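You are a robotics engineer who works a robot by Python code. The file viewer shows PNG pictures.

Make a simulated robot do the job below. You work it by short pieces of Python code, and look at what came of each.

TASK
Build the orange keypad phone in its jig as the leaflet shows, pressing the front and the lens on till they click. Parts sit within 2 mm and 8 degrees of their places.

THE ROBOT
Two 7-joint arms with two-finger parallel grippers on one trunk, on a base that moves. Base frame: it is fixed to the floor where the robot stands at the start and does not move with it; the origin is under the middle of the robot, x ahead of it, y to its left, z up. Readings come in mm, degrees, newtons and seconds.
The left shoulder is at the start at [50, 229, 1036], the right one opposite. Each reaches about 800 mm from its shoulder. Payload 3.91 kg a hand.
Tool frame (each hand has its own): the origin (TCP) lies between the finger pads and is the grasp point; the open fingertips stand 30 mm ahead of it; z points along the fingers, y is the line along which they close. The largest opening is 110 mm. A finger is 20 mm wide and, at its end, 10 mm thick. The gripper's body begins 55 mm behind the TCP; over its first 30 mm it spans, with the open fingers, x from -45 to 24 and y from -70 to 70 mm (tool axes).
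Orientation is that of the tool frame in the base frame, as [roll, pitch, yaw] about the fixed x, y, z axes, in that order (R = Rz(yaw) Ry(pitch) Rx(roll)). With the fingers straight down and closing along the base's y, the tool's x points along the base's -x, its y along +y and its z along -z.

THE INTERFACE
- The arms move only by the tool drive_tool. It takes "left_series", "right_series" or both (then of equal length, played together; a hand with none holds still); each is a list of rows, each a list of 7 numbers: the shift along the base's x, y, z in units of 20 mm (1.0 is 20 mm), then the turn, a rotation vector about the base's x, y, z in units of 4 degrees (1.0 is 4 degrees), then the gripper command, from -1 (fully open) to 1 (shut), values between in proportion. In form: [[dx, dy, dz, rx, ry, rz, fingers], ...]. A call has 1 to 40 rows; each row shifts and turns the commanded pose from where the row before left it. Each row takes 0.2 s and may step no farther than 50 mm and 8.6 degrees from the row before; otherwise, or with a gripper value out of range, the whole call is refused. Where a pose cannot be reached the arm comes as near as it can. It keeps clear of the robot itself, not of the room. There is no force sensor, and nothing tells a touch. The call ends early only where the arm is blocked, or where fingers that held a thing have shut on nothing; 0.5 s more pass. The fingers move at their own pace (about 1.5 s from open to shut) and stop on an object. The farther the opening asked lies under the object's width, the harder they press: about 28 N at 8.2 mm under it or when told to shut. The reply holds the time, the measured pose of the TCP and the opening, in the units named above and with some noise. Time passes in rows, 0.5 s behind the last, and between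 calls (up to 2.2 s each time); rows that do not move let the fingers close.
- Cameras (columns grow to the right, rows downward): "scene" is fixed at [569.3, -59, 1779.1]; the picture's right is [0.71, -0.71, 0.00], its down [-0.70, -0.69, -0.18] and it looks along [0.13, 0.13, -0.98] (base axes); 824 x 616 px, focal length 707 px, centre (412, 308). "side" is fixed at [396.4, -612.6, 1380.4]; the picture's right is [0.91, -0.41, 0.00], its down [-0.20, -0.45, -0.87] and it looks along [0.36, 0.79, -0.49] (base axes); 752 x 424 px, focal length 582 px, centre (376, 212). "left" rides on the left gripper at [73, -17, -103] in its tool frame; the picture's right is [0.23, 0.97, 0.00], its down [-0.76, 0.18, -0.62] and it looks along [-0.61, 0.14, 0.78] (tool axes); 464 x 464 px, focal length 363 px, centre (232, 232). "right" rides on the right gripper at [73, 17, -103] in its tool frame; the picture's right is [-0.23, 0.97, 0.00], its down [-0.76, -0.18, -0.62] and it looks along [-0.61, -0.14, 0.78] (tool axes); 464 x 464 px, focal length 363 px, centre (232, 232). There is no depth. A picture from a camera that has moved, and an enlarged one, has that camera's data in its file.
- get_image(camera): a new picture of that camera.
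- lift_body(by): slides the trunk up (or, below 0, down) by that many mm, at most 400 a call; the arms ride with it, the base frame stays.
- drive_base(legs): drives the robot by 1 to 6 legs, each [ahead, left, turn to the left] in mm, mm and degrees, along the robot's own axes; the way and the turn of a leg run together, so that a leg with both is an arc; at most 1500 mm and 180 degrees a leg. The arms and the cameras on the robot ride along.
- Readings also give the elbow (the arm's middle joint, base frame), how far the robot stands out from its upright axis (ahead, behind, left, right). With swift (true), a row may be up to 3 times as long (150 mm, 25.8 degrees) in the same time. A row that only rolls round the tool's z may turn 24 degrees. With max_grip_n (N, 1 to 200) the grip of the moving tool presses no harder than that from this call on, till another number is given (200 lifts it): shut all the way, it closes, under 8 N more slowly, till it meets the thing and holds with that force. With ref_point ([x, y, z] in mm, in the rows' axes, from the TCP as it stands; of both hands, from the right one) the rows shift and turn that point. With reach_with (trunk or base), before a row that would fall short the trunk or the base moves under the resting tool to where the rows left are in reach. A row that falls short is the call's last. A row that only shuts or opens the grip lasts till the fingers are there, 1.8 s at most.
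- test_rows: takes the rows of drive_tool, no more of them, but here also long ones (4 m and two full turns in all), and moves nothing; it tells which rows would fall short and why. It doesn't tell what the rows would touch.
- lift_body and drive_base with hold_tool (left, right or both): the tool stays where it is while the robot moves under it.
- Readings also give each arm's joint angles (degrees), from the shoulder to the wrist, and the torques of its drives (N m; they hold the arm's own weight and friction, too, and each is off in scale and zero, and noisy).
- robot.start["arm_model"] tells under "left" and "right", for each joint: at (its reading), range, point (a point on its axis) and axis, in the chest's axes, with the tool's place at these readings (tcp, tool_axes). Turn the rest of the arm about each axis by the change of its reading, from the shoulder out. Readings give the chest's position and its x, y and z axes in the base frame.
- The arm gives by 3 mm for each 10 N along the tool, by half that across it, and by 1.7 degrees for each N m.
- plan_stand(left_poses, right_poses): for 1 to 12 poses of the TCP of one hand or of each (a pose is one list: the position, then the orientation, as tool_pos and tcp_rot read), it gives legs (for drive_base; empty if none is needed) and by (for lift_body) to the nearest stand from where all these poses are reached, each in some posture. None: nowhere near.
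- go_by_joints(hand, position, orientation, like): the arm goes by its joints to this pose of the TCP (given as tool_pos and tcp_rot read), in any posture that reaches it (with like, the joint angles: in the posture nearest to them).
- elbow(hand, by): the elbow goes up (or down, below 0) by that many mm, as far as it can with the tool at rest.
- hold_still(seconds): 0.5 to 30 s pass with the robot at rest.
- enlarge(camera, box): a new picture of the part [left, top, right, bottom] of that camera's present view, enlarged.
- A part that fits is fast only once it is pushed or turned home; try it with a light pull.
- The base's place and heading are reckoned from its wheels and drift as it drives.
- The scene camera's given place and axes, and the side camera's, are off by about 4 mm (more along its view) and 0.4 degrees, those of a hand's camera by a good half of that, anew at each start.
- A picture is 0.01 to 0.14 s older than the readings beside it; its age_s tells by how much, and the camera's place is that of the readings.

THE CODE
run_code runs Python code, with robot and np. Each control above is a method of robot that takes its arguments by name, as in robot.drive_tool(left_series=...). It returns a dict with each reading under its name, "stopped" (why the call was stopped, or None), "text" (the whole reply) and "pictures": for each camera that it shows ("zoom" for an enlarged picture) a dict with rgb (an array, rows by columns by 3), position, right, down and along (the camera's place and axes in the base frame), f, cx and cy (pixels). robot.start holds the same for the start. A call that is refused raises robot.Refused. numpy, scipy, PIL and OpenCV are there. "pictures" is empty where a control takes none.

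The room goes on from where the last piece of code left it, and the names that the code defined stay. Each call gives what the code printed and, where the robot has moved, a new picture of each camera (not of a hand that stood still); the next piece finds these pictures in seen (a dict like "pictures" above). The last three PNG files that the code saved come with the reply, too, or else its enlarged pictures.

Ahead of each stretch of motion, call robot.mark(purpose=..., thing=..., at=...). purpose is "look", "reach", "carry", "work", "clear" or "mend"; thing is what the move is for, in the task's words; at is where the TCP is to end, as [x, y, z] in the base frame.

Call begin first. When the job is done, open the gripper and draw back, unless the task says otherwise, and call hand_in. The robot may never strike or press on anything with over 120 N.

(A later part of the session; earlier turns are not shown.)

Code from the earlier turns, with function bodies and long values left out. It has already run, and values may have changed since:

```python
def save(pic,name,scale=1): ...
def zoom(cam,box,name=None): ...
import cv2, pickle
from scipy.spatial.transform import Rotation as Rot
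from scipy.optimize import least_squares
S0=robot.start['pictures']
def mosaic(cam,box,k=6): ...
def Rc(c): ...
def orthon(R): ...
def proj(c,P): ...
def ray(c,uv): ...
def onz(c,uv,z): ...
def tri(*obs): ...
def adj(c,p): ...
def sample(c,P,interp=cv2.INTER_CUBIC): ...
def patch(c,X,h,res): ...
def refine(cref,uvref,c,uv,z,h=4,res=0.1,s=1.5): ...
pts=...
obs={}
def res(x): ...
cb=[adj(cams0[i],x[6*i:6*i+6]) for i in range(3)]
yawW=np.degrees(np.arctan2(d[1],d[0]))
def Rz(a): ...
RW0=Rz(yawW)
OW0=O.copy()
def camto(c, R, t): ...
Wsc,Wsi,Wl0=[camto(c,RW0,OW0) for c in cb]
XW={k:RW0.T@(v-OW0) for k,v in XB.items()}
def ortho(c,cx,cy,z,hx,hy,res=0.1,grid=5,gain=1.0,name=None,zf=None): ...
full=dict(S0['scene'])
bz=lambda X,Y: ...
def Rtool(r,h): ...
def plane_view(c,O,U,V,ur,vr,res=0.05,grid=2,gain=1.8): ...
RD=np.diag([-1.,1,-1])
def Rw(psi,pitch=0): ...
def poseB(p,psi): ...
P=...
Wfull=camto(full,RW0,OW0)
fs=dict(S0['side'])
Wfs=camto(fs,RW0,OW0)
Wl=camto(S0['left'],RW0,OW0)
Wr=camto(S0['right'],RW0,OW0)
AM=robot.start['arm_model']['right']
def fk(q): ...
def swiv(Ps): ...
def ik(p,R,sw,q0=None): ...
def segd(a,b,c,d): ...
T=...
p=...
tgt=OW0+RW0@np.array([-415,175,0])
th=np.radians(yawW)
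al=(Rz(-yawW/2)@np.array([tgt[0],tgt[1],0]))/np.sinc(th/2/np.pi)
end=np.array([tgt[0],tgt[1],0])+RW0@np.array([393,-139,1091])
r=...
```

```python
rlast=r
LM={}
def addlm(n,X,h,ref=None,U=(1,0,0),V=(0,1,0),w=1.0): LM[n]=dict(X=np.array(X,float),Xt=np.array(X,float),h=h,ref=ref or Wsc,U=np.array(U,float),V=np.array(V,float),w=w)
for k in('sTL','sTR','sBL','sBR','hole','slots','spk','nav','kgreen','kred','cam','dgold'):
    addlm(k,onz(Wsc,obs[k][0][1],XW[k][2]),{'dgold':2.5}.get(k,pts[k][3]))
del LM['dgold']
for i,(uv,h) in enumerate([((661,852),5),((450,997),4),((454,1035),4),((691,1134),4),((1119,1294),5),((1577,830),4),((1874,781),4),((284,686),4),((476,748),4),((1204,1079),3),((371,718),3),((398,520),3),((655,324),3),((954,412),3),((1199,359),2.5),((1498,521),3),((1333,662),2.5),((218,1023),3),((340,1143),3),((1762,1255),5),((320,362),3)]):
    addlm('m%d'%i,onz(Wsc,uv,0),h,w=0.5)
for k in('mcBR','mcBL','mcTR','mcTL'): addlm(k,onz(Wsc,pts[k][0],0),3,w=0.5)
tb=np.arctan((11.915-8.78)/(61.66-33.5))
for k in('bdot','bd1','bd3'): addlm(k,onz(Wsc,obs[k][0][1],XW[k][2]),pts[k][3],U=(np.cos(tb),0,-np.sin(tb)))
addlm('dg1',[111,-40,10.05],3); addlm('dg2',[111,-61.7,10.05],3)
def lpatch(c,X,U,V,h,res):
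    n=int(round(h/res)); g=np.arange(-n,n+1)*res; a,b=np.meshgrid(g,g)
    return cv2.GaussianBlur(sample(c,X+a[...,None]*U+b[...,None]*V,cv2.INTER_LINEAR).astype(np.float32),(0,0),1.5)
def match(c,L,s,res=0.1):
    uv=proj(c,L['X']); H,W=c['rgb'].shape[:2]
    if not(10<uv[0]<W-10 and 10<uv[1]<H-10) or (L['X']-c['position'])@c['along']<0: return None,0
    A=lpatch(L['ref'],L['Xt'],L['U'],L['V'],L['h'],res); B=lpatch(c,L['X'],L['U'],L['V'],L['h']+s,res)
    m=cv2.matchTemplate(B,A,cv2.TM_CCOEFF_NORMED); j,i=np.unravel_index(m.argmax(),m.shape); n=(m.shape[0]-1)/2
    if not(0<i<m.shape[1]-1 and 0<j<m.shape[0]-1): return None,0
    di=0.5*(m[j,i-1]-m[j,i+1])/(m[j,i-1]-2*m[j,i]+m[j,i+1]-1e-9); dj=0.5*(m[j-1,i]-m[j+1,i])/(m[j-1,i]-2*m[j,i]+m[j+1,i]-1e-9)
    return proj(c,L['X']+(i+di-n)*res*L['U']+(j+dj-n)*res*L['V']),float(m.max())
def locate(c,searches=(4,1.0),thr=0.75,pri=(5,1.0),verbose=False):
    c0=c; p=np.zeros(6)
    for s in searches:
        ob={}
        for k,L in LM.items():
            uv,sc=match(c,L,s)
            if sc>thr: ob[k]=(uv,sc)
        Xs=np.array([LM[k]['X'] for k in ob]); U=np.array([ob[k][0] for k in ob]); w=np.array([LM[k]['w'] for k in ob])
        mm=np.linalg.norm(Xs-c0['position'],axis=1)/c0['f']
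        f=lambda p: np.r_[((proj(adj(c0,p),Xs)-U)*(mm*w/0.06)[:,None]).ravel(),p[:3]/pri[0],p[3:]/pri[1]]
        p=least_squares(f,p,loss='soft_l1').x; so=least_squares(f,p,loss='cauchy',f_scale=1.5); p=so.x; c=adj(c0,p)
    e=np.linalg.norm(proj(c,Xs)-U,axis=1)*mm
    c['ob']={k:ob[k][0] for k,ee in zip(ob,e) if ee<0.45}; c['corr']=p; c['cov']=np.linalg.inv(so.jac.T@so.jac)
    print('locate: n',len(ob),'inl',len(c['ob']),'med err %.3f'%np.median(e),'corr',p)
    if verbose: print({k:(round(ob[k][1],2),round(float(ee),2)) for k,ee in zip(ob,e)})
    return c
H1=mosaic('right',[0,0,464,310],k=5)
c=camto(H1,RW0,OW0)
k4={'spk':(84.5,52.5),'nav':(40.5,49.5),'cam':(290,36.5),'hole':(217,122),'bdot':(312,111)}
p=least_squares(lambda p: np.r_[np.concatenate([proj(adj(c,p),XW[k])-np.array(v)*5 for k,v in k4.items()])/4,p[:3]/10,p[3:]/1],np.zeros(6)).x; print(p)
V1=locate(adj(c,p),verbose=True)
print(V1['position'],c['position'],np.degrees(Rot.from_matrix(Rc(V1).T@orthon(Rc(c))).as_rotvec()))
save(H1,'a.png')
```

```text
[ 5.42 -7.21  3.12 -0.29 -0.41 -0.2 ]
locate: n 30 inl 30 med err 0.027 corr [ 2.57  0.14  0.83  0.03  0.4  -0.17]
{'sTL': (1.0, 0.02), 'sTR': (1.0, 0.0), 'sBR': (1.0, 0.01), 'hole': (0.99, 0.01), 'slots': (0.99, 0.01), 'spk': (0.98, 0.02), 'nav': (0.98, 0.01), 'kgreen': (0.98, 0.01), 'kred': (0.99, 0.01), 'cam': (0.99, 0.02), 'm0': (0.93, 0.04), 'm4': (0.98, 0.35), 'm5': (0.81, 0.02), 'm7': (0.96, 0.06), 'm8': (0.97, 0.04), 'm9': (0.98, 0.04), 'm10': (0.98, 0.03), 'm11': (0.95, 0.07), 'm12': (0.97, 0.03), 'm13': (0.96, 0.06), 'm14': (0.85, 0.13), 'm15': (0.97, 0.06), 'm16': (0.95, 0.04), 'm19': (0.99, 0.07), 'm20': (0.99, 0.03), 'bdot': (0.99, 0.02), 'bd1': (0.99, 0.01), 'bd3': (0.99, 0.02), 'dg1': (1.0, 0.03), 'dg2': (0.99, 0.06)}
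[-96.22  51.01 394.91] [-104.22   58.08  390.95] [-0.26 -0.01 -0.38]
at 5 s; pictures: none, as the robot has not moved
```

```python
# nominal camera in tool frame
CT=dict(position=np.array([73.,17,-103]),R=orthon(np.array([[-0.2275,0.9738,0.],[-0.7605,-0.1771,-0.6246],[-0.608,-0.143,0.781]])))
def toolpose(V):
    R=Rc(V).T@CT['R']; return V['position']-R@CT['position'],R
def show(p,R):
    e=Rot.from_matrix(R@RD.T).as_euler('xyz',degrees=True)
    print('tip',(p+R@[0,0,30]).round(2),'roll/pitch/psi',e.round(2))
RW=Rz(yawW+0.38); 
cur=list(toolpose(V1)); show(*cur)
OW=np.array(rlast['right_tool_pos'])-RW@cur[0]
gw=110.
def G(w): return float(np.clip(1-2*w/110,-1,1))
def tipnow(): return cur[0]+cur[1]@[0,0,30]
def plan(way,R1=None,w=None,v=32,rr=(0,1),wr=(0,0.6),blend=14,nmin=2,acc=9):
    """way: tip waypoints in W. Smooth path, eased at both ends."""
    R0=cur[1]; R1=R0 if R1 is None else R1; w1=gw if w is None else w
    P=[tipnow()]+[np.array(q,float) for q in way]; C=[P[0]]
    for i in range(1,len(P)-1):
        a,b=P[i-1]-P[i],P[i+1]-P[i]; la,lb=np.linalg.norm(a),np.linalg.norm(b)
        A=P[i]+a/la*min(blend,la*0.5); B=P[i]+b/lb*min(blend,lb*0.5)
        C+=[(1-t)**2*A+2*t*(1-t)*P[i]+t*t*B for t in np.linspace(0,1,12)]
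    C=np.array(C+[P[-1]]); s=np.r_[0,np.cumsum(np.linalg.norm(np.diff(C,axis=0),axis=1))]; L=s[-1]
    rv=Rot.from_matrix(R1@R0.T).as_rotvec(); ang=np.degrees(np.linalg.norm(rv))
    n=int(np.ceil(max(nmin,1.5*L/v,np.sqrt(6*L/acc),1.5*ang/8.3/(rr[1]-rr[0]))))
    t=np.arange(1,n+1)/n; u=3*t*t-2*t**3
    rows=[]; pp,Rp=cur
    for ti,ui in zip(t,u):
        tip=np.array([np.interp(ui*L,s,C[:,k]) for k in range(3)])
        R=Rot.from_rotvec(rv*np.clip((ui-rr[0])/(rr[1]-rr[0]),0,1)).as_matrix()@R0
        p=tip-R@[0,0,30]
        wi=gw+(w1-gw)*np.clip((ti-wr[0])/(wr[1]-wr[0]),0,1)
        rows.append([float(a) for a in np.r_[RW@(p-pp)/20,RW@np.degrees(Rot.from_matrix(R@Rp.T).as_rotvec())/4,G(wi)]]); pp,Rp=p,R
    return rows,[pp,Rp],w1
log=[]
def run(rows,**kw):
    global rlast
    rlast=robot.drive_tool(right_series=rows,**kw); r=rlast; log.append({k:v for k,v in r.items() if k!='pictures'})
    print('t',r['t'],'rows',len(rows),'stopped',r['stopped'],'width',r['right_width'],'read tip',(RW.T@(np.array(r['right_tool_pos'])+Rtool(r,'right')@[0,0,30]-OW)).round(1),'q',r['right_joint angles'],'tau',r['right_joint torques'])
    return r
def go(way,R1=None,w=None,purpose=None,thing=None,kw={},**k):
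    global cur,gw
    rows,c2,w1=plan(way,R1,w,**k)
    if purpose: robot.mark(purpose=purpose,thing=thing,at=[float(a) for a in OW+RW@c2[0]])
    r=run(rows,**kw); cur=c2; gw=w1; return r
r=go([(-19.5,88.1,36)],Rw(0),w=22,purpose='reach',thing='camera module')
print(r['text'])
```

```text
tip [-23.34  34.   261.84] roll/pitch/psi [-0.1   0.07  0.17]
t 8.3 rows 13 stopped None width 22.1 read tip [-18.9  86.8  36.6] q [79.6, 28.5, -105.5, 104.6, -104.6, 73.1, -100.4] tau [13.3, 0.72, 5.86, 1.51, -0.01, 0.05, -0.13]
t: 8.3
left_tool_pos: [577.4, 411.9, 1261.2]
left_tcp_rot: [-179.9, 0.0, -152.8]
left_width: 109.8
left_joint angles: [119.6, 35.8, -86.8, 86.6, -65.9, 111.1, -123.8]
left_joint torques: [14.02, -0.85, 4.09, -1.57, -0.07, -0.01, -0.05]
left_elbow: [326.2, 530.2, 1334.2]
right_tool_pos: [649.5, 158.2, 864.8]
right_tcp_rot: [-179.8, 0.0, -152.9]
right_width: 22.1
right_joint angles: [79.6, 28.5, -105.5, 104.6, -104.6, 73.1, -100.4]
right_joint torques: [13.3, 0.72, 5.86, 1.51, -0.01, 0.05, -0.13]
right_elbow: [710.8, -119.1, 1147.3]
right joints allow a turn about the tool's z of: [300.0, -70.0]
trunk travel left (down, up): [-426.0, 77.0]
robot x, y, heading: [256.7, 46.4, 27.2]
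stands out: [495.0, 295.0, 458.0, 423.0]
chest position: [258.2, 52.4, 1202.5]
chest axes: [[0.8897, 0.4565, 0.0001], [-0.4565, 0.8897, 0.0], [-0.0001, 0.0, 1.0]]
at 8 s; pictures: scene, right, side
```

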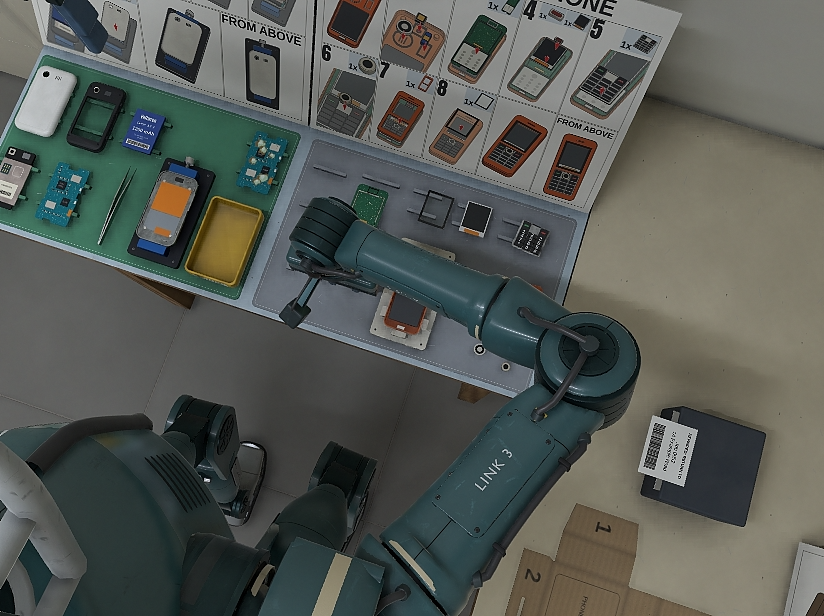

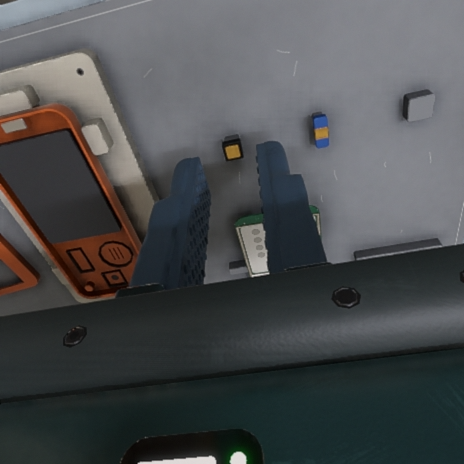

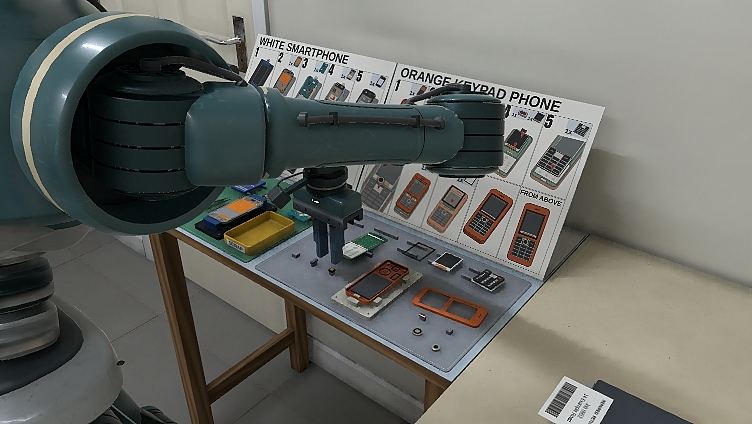

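```python
def camat(H,p,R):
    c=dict(H); M=CT['R']@R.T; c.update(position=p+R@CT['position'],right=M[0],down=M[1],along=M[2]); return c
views=[(V1,H1,log and None)]
def look(searches=(4,1.0),pri=(4,0.6),k=5,**kw):
    H=mosaic('right',[0,0,464,310],k=k)
    V=locate(camat(H,*cur),searches=searches,pri=pri,**kw); V['cmd']=[cur[0].copy(),cur[1].copy()]; V['rep']={k:H[k] for k in('position','right','down','along')}; V['width']=rlast['right_width']
    views.append(V); show(*toolpose(V)); return V
def sidev(P,dy=0):
    uv=proj(Wfs,P); w,h=752/6,424/6
    p=zoom('side',[float(uv[0]-w/2),float(uv[1]-h/2+dy),float(uv[0]+w/2),float(uv[1]+h/2+dy)])
    p=dict(p); p.update({k:Wsi[k] for k in('position','right','down','along')}); return p
def scenev(P):
    uv=proj(Wfull,P); w,h=824/6,616/6
    p=dict(zoom('scene',[float(uv[0]-w/2),float(uv[1]-h/2),float(uv[0]+w/2),float(uv[1]+h/2)]))
    p.update({k:Wsc[k] for k in('position','right','down','along')}); return p
def crop(c,uv,hw,hh,s=1,gain=1.6,lines=(),ticks=0):
    u0,v0=int(uv[0]-hw),int(uv[1]-hh)
    M=np.array([[s,0,-s*u0+(s-1)/2],[0,s,-s*v0+(s-1)/2]],float)
    im=cv2.warpAffine(c['rgb'],M,(int(2*hw*s),int(2*hh*s)),flags=cv2.INTER_CUBIC); im=(255*(im/255.)**(1/gain)).astype(np.uint8).copy()
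    for L,col in lines:
        q=(proj(c,np.array(L,float))-[u0,v0])*s-0.5
        cv2.polylines(im,[(q*16).round().astype(np.int32)],False,col,1,cv2.LINE_AA,4)
    if ticks:
        for g in range((u0//ticks+1)*ticks,u0+2*hw,ticks):
            cv2.line(im,(int((g-u0)*s),0),(int((g-u0)*s),8),(255,255,0),1); cv2.putText(im,str(g),(int((g-u0)*s)+2,18),0,0.4,(255,255,0),1)
        for g in range((v0//ticks+1)*ticks,v0+2*hh,ticks):
            cv2.line(im,(0,int((g-v0)*s)),(8,int((g-v0)*s)),(255,255,0),1); cv2.putText(im,str(g),(10,int((g-v0)*s)+4),0,0.4,(255,255,0),1)
    return im
def flines(p,R,w):
    out=[]
    for sg in(1,-1):
        for y in(w/2,w/2+9):
            out.append(([p+R@np.array(q) for q in[(10,sg*y,15),(10,sg*y,30),(-10,sg*y,30),(-10,sg*y,15)]],(255,0,0) if y==w/2 else (255,160,0)))
    return out
V2=look(verbose=True); S2=sidev(tipnow())
fl=flines(*toolpose(V2),22.1)
save(crop(V2,(1160,860),400,280,s=2,lines=fl,ticks=50),'a.png')
save(crop(S2,proj(S2,tipnow()),150,130,s=5,lines=fl,ticks=20),'b.png')
```

```text
locate: n 12 inl 12 med err 0.017 corr [ 0.19  1.38  0.88 -0.37  0.08  0.12]
{'sBL': (1.0, 0.01), 'hole': (0.96, 0.04), 'slots': (0.97, 0.07), 'cam': (0.99, 0.04), 'm1': (0.98, 0.01), 'm2': (0.96, 0.02), 'm3': (0.82, 0.02), 'm7': (0.97, 0.0), 'm8': (0.96, 0.02), 'm10': (0.97, 0.0), 'm11': (0.97, 0.02), 'bd3': (0.99, 0.01)}
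tip [-19.45  88.78  36.89] roll/pitch/psi [-0.37  0.08  0.12]
at 8 s; pictures: a.png, b.png
```

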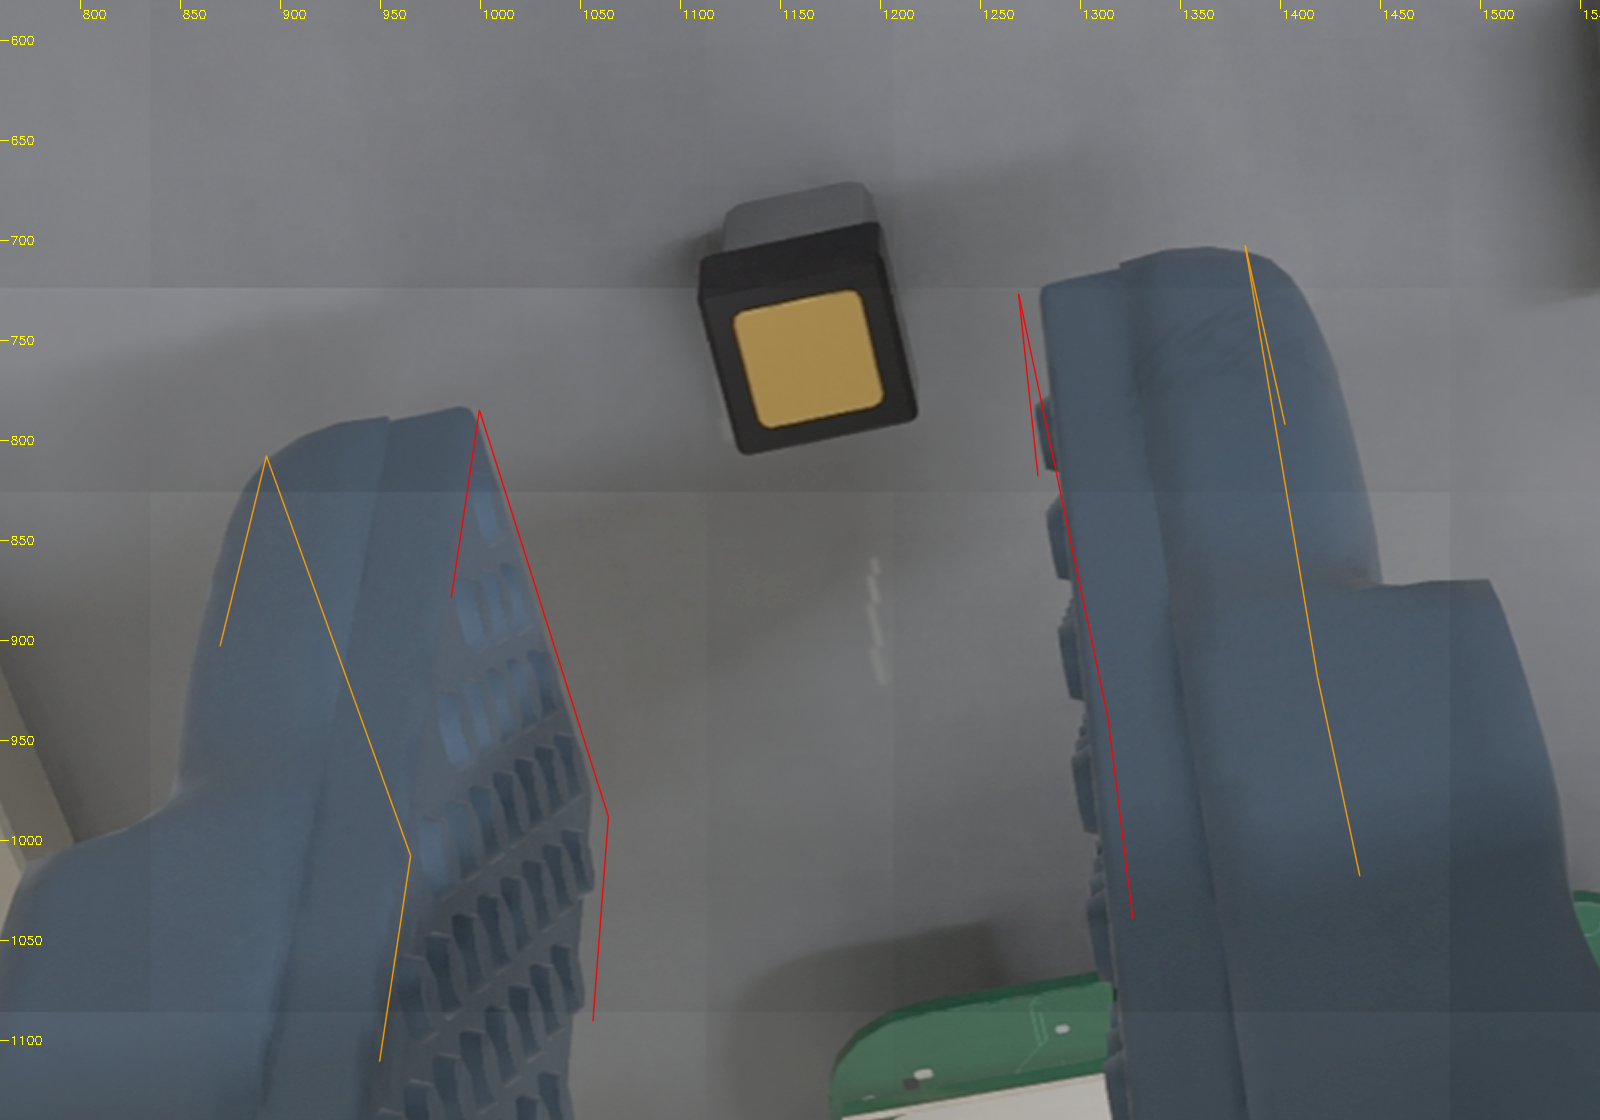

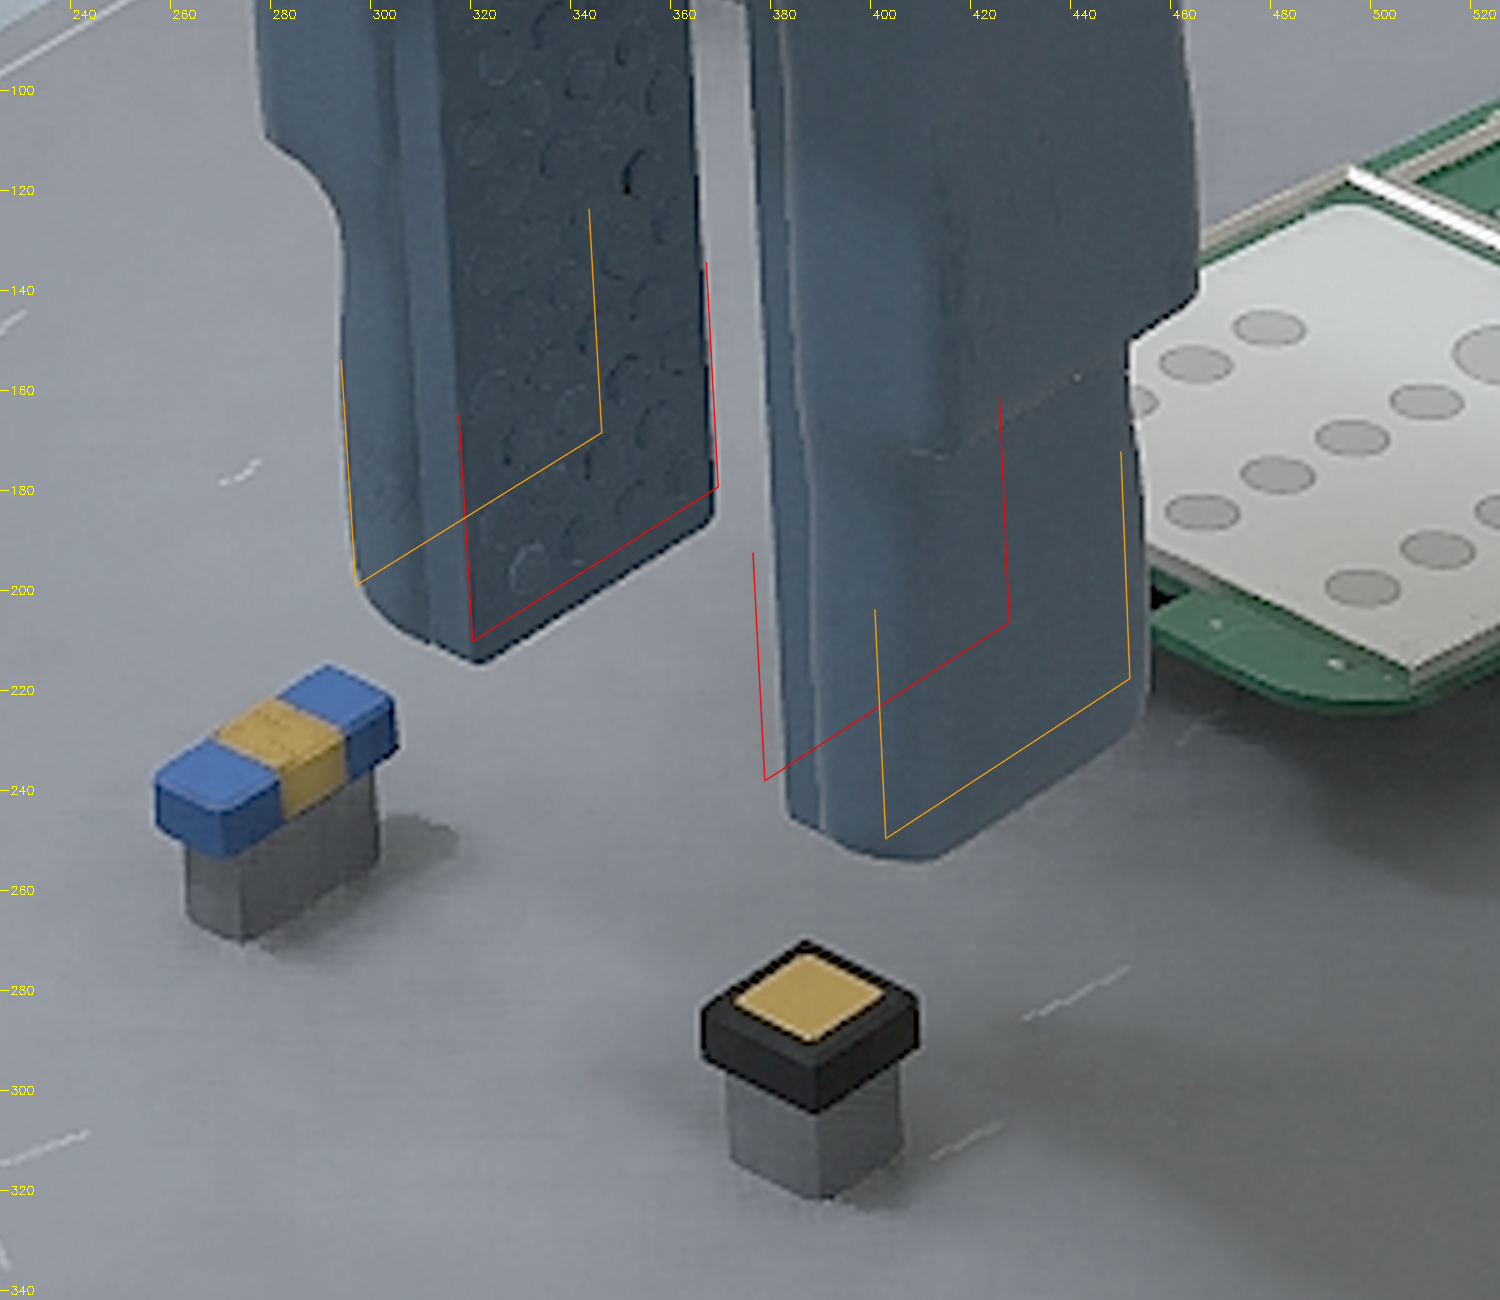

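```python
from scipy.ndimage import map_coordinates, gaussian_filter1d
def edgepts(c,A,B,n=6,rng=6,sig=1.0,along=4):
    """sub-pixel edge points near the projected 3D segment A-B"""
    out=[]; a,b=proj(c,A),proj(c,B); t=(b-a)/np.linalg.norm(b-a); nn=np.array([-t[1],t[0]]); s=np.arange(-rng-3,rng+3.01,0.25)
    for u in np.linspace(0,1,n):
        m=a+(b-a)*u; Q=m+s[:,None,None]*nn+np.linspace(-along,along,9)[None,:,None]*t-0.5
        pr=cv2.remap(c['rgb'],Q[...,0].astype(np.float32),Q[...,1].astype(np.float32),cv2.INTER_LINEAR).astype(float).mean(1)
        g=np.linalg.norm(gaussian_filter1d(pr,sig*4,axis=0,order=1),axis=1); g[np.abs(s)>rng]=0
        i=g.argmax()
        if abs(s[i])<rng-0.2: out.append(m+s[i]*nn)
    return np.array(out).reshape(-1,2)
def ldist(c,A,B,U):
    a,b=proj(c,A),proj(c,B); t=(b-a)/np.linalg.norm(b-a); return (U-a)@np.array([-t[1],t[0]])
CT0={k:v.copy() for k,v in CT.items()}
def setCT(x):
    Rr=Rot.from_rotvec(np.radians(x[3:6])).as_matrix(); tip=np.array([0,0,30.])
    CT['R']=CT0['R']@Rr.T; CT['position']=tip+Rr@(CT0['position']-tip)+x[:3]
def fedge(kind,sg,w,x):
    a,b,rr=x[6:9]; y=sg*(w/2+b)
    return {'bot':((6,y,30),(-6,y,30)),'near':((a-rr,y+sg*0.9,30-rr),(a-rr,y+sg*2.4,30-rr)),
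      'vn':((a,y,28),(a,y,2)),'vf':((-a,y,28),(-a,y,2)),'vn2':((a,y,28.5),(a,y,24))}[kind]
E=[(V1,V1,110,'bot',1),(V1,V1,110,'bot',-1),(V1,V1,110,'near',1),(V1,V1,110,'near',-1),(V1,V1,110,'vf',-1),
   (V2,V2,22.1,'bot',-1),(V2,V2,22.1,'near',1),(V2,V2,22.1,'near',-1),(V2,V2,22.1,'vn2',1),
   (S2,V2,22.1,'bot',1),(S2,V2,22.1,'vf',1),(S2,V2,22.1,'vn',-1),(S2,V2,22.1,'near',1),(S2,V2,22.1,'near',-1)]
def seg(e,x):
    p,R=toolpose(e[1]); return [p+R@np.array(q) for q in fedge(e[3],e[4],e[2],x)]
xh=np.array([0.5,-0.1,-1.4,0,0,0,9.6,0.7,0.2])
for rng in(9,4,3):
    setCT(xh); EP=[edgepts(e[0],*seg(e,xh),rng=rng if e[0] is e[1] else rng/2+1,along=4 if e[0] is e[1] else 1) for e in E]
    def f(x):
        setCT(x); return np.r_[np.concatenate([ldist(e[0],*seg(e,x),U)/(1.0 if e[0] is e[1] else 0.5) for e,U in zip(E,EP)]),x[:3]/2,x[3:6]/0.2,(x[6]-9.7)/0.3,(x[7]-0.7)/0.3,(x[8]-0.2)/0.1]
    so=least_squares(f,xh,loss='soft_l1'); xh=so.x; setCT(xh); print(xh,so.cost)
print(np.sqrt(np.diag(np.linalg.inv(so.jac.T@so.jac))))
for e,U in zip(E,EP): print(e[2:],ldist(e[0],*seg(e,xh),U))
def flines(p,R,w):
    a,b=xh[6:8]
    return [([p+R@np.array(q) for q in[(a,sg*(w/2+b),15),(a,sg*(w/2+b),30),(-a,sg*(w/2+b),30),(-a,sg*(w/2+b),15)]],(255,0,0)) for sg in(1,-1)]+[([p+R@np.array(q) for q in[(a,sg*(w/2+b),30),(a,sg*(w/2+10),30),(-a,sg*(w/2+10),30),(-a,sg*(w/2+10),15)]],(255,160,0)) for sg in(1,-1)]
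show(*toolpose(V1)); show(*toolpose(V2))
save(crop(S2,proj(S2,tipnow()),150,100,s=5,lines=flines(*toolpose(V2),22.1),ticks=20),'b.png')
```

```text
[ 0.57  0.09 -2.63  0.08  0.02 -0.32  9.75  0.78  0.11] 6.8270342265251935
[ 0.57  0.08 -2.61  0.08 -0.01 -0.34  9.75  0.77  0.1 ] 6.468208944310017
[ 0.57  0.09 -2.6   0.08 -0.   -0.34  9.75  0.77  0.09] 6.625825566198984
[0.05 0.02 0.08 0.07 0.14 0.04 0.06 0.03 0.08]
(110, 'bot', 1) [-0.52 -0.77 -0.51 -0.51 -0.5  -0.5 ]
(110, 'bot', -1) [0.51 0.51 0.51 0.51 0.51 0.51]
(110, 'near', 1) [0.03 0.03 0.03 0.04 0.04 0.04]
(110, 'near', -1) [0.26 0.26 0.26 0.01 0.01 0.01]
(110, 'vf', -1) [ 0.03  0.01  0.   -0.01 -0.27  0.21]
(22.1, 'bot', -1) [-0.52 -0.52 -0.51 -0.51 -0.76 -0.26]
(22.1, 'near', 1) [0.02 0.02 0.02 0.02 0.02 0.02]
(22.1, 'near', -1) [-0.   -0.   -0.25 -0.25 -0.25 -0.25]
(22.1, 'vn2', 1) [0.21 0.46 0.46 0.45 0.2  0.2 ]
(22.1, 'bot', 1) [0.25 0.25 0.25 0.25 0.25 0.25]
(22.1, 'vf', 1) [-0. -0.  0.  0.  0.  0.]
(22.1, 'vn', -1) [-0.02 -0.02  0.23  0.23 -0.02 -0.02]
(22.1, 'near', 1) [ 0.01  0.01 -0.24  0.01  0.01  0.01]
(22.1, 'near', -1) [-0.01 -0.01 -0.01  0.24  0.24  0.24]
tip [-22.78  33.91 259.24] roll/pitch/psi [-0.02  0.07 -0.17]
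tip [-18.89  88.68  34.29] roll/pitch/psi [-0.29  0.08 -0.21]
at 8 s; pictures: b.png
```

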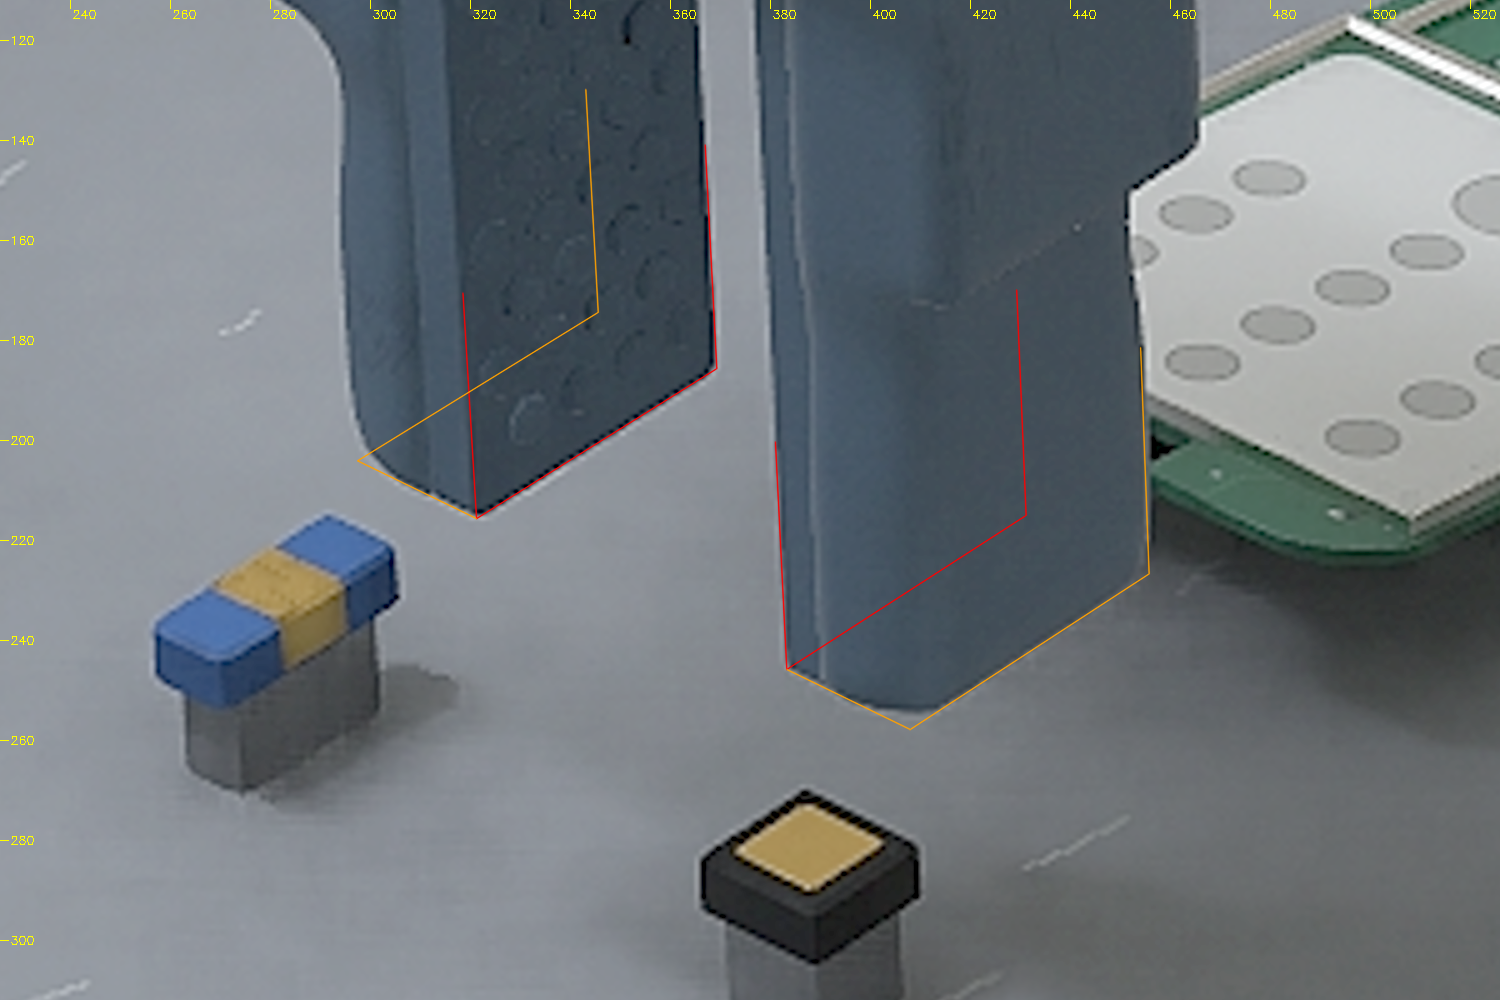

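```python
def sync(V):
    global cur
    cur=list(toolpose(V))
sync(V2); OW=OW+RW@np.array([-0.3,-0.5,2.5])
r=go([(-25.8,88.1,20),(-25.8,88.1,8.5)],Rw(0),w=16,purpose='reach',thing='camera module',acc=6)
V=look(searches=(2,0.8)); S=sidev(tipnow())
def pics(V,S,w=None,extra=[],P=None,hw=330,hh=260,shw=130,shh=104):
    p,R=toolpose(V); w=rlast['right_width'] if w is None else w; P=p+R@[0,0,30] if P is None else np.array(P,float)
    fl=flines(p,R,w) if w else []
    a=crop(V,proj(V,P),hw,hh,s=390/hh,lines=fl+extra); b=crop(S,proj(S,P),shw,shh,s=390/shh,lines=fl+extra)
    n=min(len(a),len(b)); save(np.hstack([a[:n][::-1,::-1],b[:n]]),'a.png')
pics(V,S)
```

```text
t 9.8 rows 6 stopped None width 16.6 read tip [-26.   86.1   8. ] q [76.7, 28.6, -107.1, 104.0, -107.9, 70.4, -99.8] tau [14.21, 0.04, 5.63, 1.68, 0.19, 0.19, -0.19]
locate: n 4 inl 4 med err 0.040 corr [-0.97 -2.46 -0.65  0.51 -0.02 -0.18]
tip [-26.78  86.63   7.73] roll/pitch/psi [ 0.51 -0.02 -0.18]
at 10 s; pictures: scene, right, side, a.png
```

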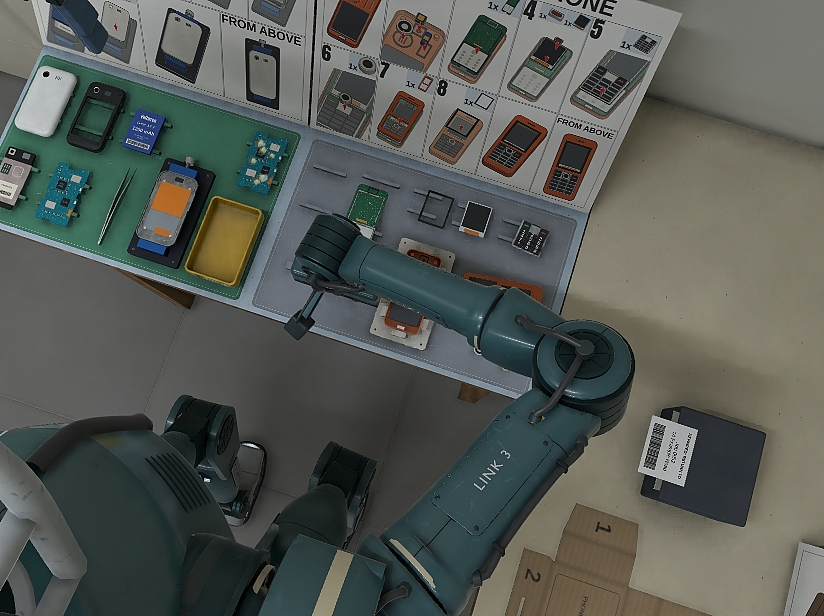

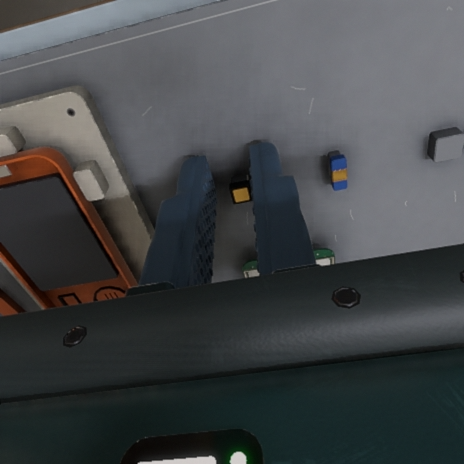

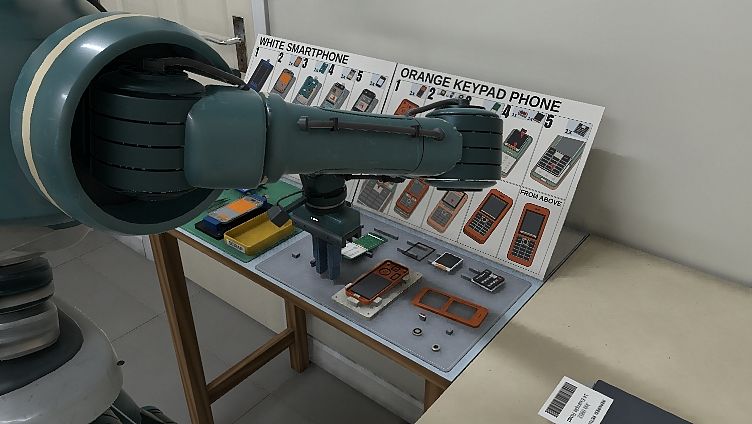

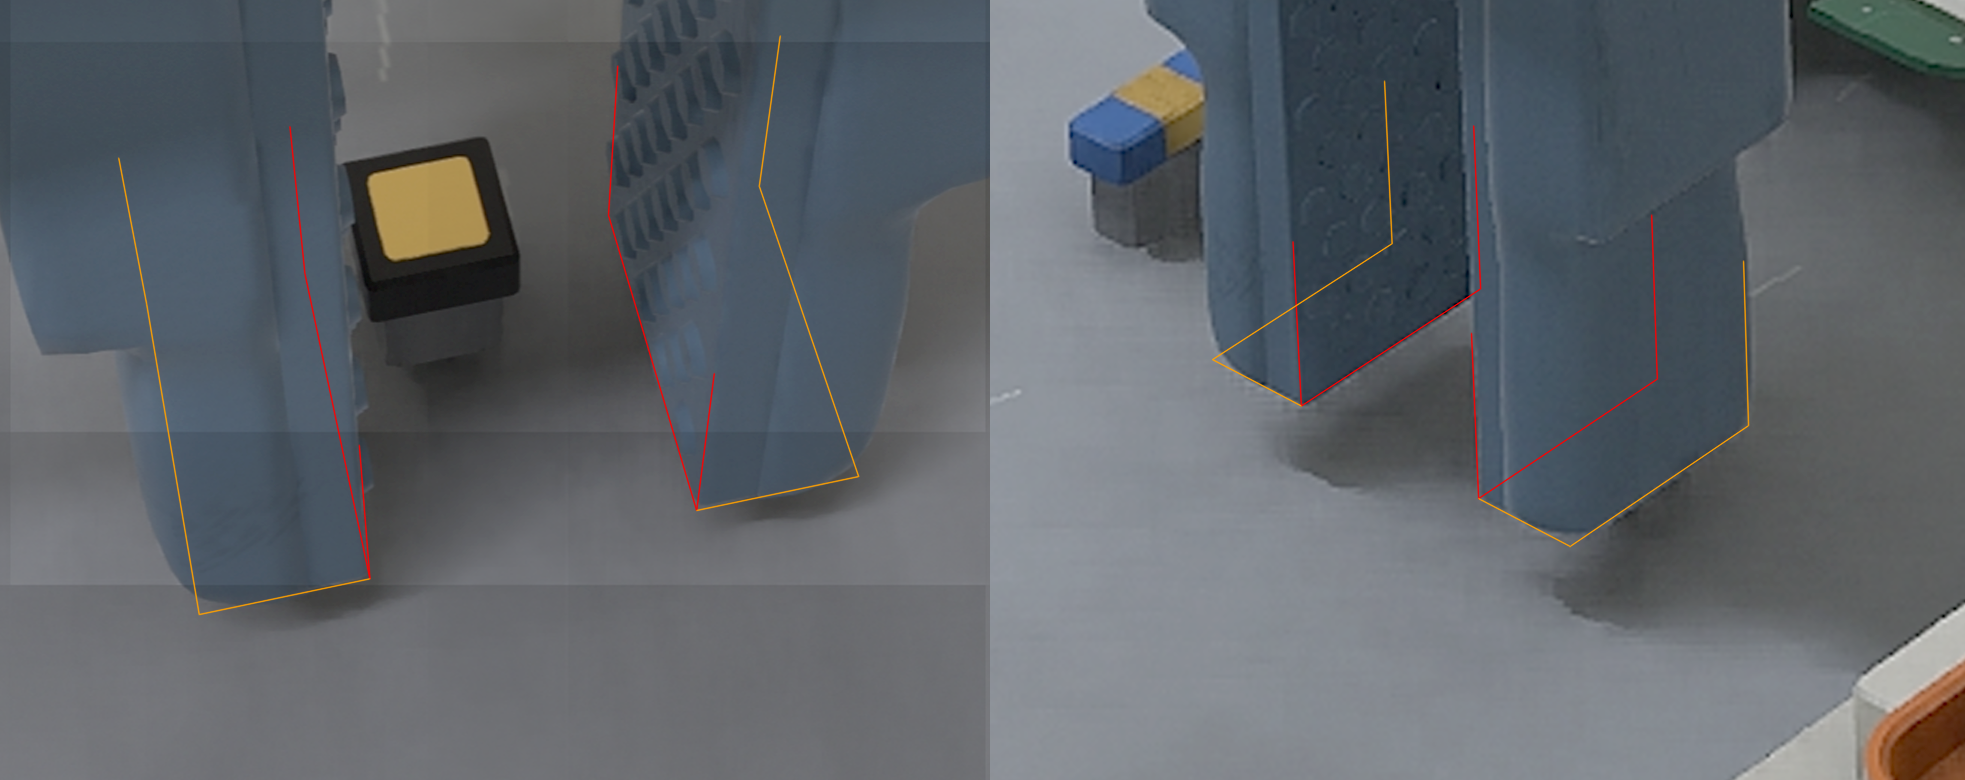

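```python
def mosaic(cam,box,k=6):
    base=robot.get_image(camera=cam)['pictures'][cam]
    H,W=base['rgb'].shape[:2]; tw,th=W/k,H/k; x0,y0,x1,y1=box
    OWd,OH=int((x1-x0)*k),int((y1-y0)*k)
    f=base['f']*k; cx=(base['cx']-x0)*k; cy=(base['cy']-y0)*k
    acc=np.zeros((OH,OWd,3),np.float32); wt=np.zeros((OH,OWd),np.float32)
    nx=max(1,int(np.ceil((x1-x0-4)/(tw-4)))); ny=max(1,int(np.ceil((y1-y0-4)/(th-4))))
    for xs in (np.linspace(x0,x1-tw,nx) if nx>1 else [(x0+x1-tw)/2]):
        for ys in (np.linspace(y0,y1-th,ny) if ny>1 else [(y0+y1-th)/2]):
            xs=min(max(xs,0),W-tw); ys=min(max(ys,0),H-th)
            p=zoom(cam,[float(xs),float(ys),float(xs+tw),float(ys+th)]); s=f/p['f']
            g=base['rgb'][int(round(ys)):int(round(ys+th)),int(round(xs)):int(round(xs+tw))].mean()/p['rgb'].mean()
            h_,w_=p['rgb'].shape[:2]
            fe=np.outer(np.minimum(np.minimum(np.arange(h_),np.arange(h_)[::-1])+1,30),np.minimum(np.minimum(np.arange(w_),np.arange(w_)[::-1])+1,30)).astype(np.float32)
            M=np.array([[s,0,cx-0.5-s*(p['cx']-0.5)],[0,s,cy-0.5-s*(p['cy']-0.5)]])
            acc+=cv2.warpAffine((p['rgb']*g*fe[...,None]).astype(np.float32),M,(OWd,OH)); wt+=cv2.warpAffine(fe,M,(OWd,OH))
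    out=dict(p); out.update(rgb=(acc/np.maximum(wt,1e-3)[...,None]).clip(0,255).astype(np.uint8),f=f,cx=cx,cy=cy,cam=cam,box=box)
    return out
addlm('mot',[-16.2,130.12,10.05],2.6)
del LM['mot']
V3=V
V=look(searches=(4,0.8),thr=0.7,verbose=True)
print(robot.get_image(camera='right')['text'])
for U in (V2,V3,V):
    print(U['position'],RW.T@(U['rep']['position']-OW),U['position']-RW.T@(U['rep']['position']-OW),np.degrees(Rot.from_matrix(Rc(U).T@orthon(Rc(U['rep']))@RW).as_rotvec()))
print(V1['position']-RW.T@(H1['position']-OW),np.degrees(Rot.from_matrix(Rc(V1).T@orthon(Rc(H1))@RW).as_rotvec()))
save(V['rgb'][::2,::2],'a.png')
```

```text
locate: n 7 inl 7 med err 0.031 corr [-1.19 -2.36 -0.77  0.47 -0.11 -0.18]
{'sBL': (1.0, 0.01), 'cam': (0.99, 0.06), 'm1': (0.87, 0.04), 'm2': (0.88, 0.04), 'm3': (0.94, 0.01), 'm8': (0.96, 0.03), 'm10': (0.98, 0.03)}
tip [-26.77  86.63   7.74] roll/pitch/psi [ 0.47 -0.11 -0.18]
taken
[-92.31 106.48 169.88] [-91.14 106.1  167.94] [-1.17  0.38  1.94] [-0.26  0.03 -0.03]
[-100.45  102.49  143.43] [-99.22 101.69 142.84] [-1.22  0.79  0.59] [ 0.08 -0.04 -0.21]
[-100.66  102.59  143.31] [-99.22 101.69 142.84] [-1.44  0.89  0.47] [ 0.04 -0.13 -0.21]
[-0.49  0.82  1.86] [-0.26 -0.01  0.  ]
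at 10 s; pictures: a.png
```

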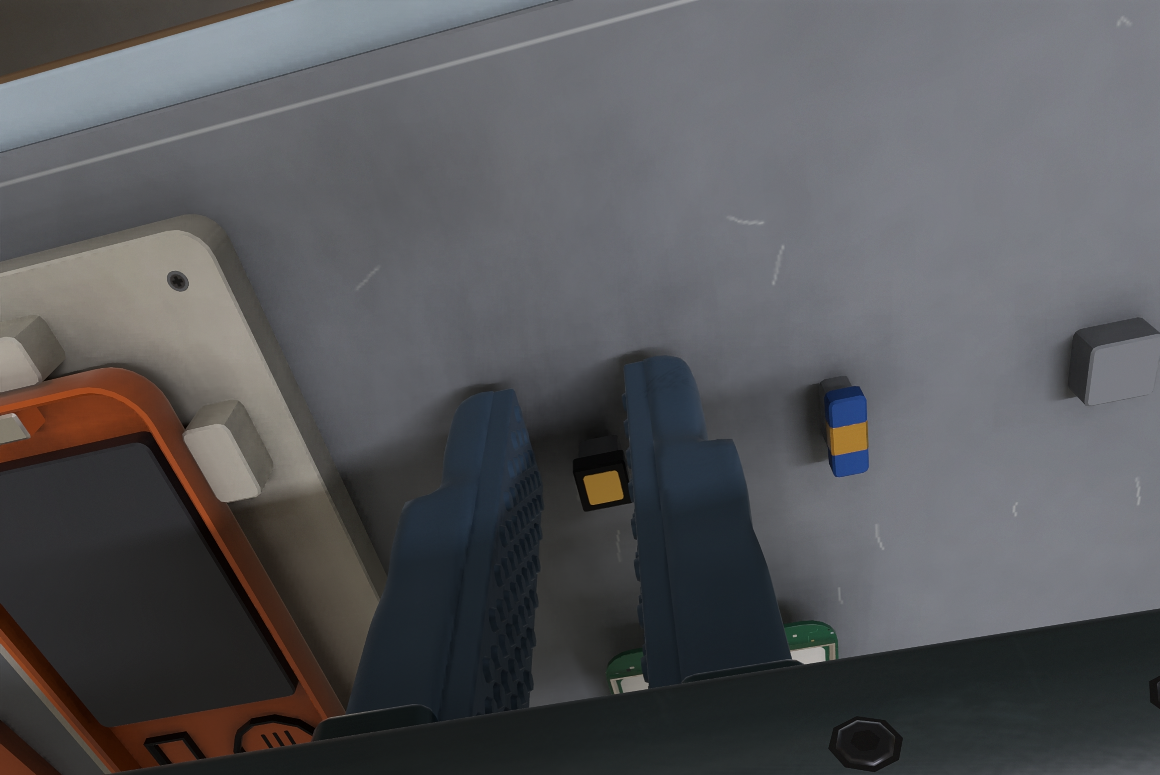

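```python
def grip(tip,R,thing,N=4,wait=1):
    global cur,gw
    rows=[]
    if tip is not None:
        rows,c2,_=plan([tip],R); cur=c2; rows+=[[0.]*6+[G(gw)]]*wait
    robot.mark(purpose='reach',thing=thing,at=[float(a) for a in OW+RW@cur[0]])
    rows+=[[0.]*6+[1.]]
    r=run(rows,max_grip_n=N); gw=0.; return r
sync(V); LM.pop('cam')
r=grip((-25.8,88.1,8.5),Rot.from_euler('xyz',[0.15,0,0],degrees=True).as_matrix()@RD,'camera module')
def look(searches=(4,0.8),pri=(4,0.6),k=5,thr=0.7,**kw):
    H=mosaic('right',[0,0,464,310],k=k)
    V=locate(camat(H,*cur),searches=searches,pri=pri,thr=thr,**kw); V['cmd']=[cur[0].copy(),cur[1].copy()]; V['rep']={k:H[k] for k in('position','right','down','along')}; V['width']=rlast['right_width']
    views.append(V); p,R=toolpose(V); show(p,R); print('   off aim by',(p+R@[0,0,30]-tipnow()).round(2),list(V['ob'])); return V
V=look(); S=sidev(tipnow()); pics(V,S)
```

```text
t 11.3 rows 4 stopped None width 8.4 read tip [-23.8  88.1  10. ] q [76.8, 28.2, -106.9, 103.6, -107.6, 70.6, -99.9] tau [13.76, 0.19, 5.83, 1.93, 0.07, 0.1, -0.09]
locate: n 8 inl 8 med err 0.023 corr [ 0.75  0.64  0.42  0.05 -0.08 -0.12]
tip [-24.89  88.7    9.01] roll/pitch/psi [ 0.2  -0.08 -0.12]
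   off aim by [0.91 0.6  0.51] ['sBL', 'm1', 'm2', 'm3', 'm7', 'm8', 'm10', 'bd1']
at 11 s; pictures: scene, right, side, a.png
```

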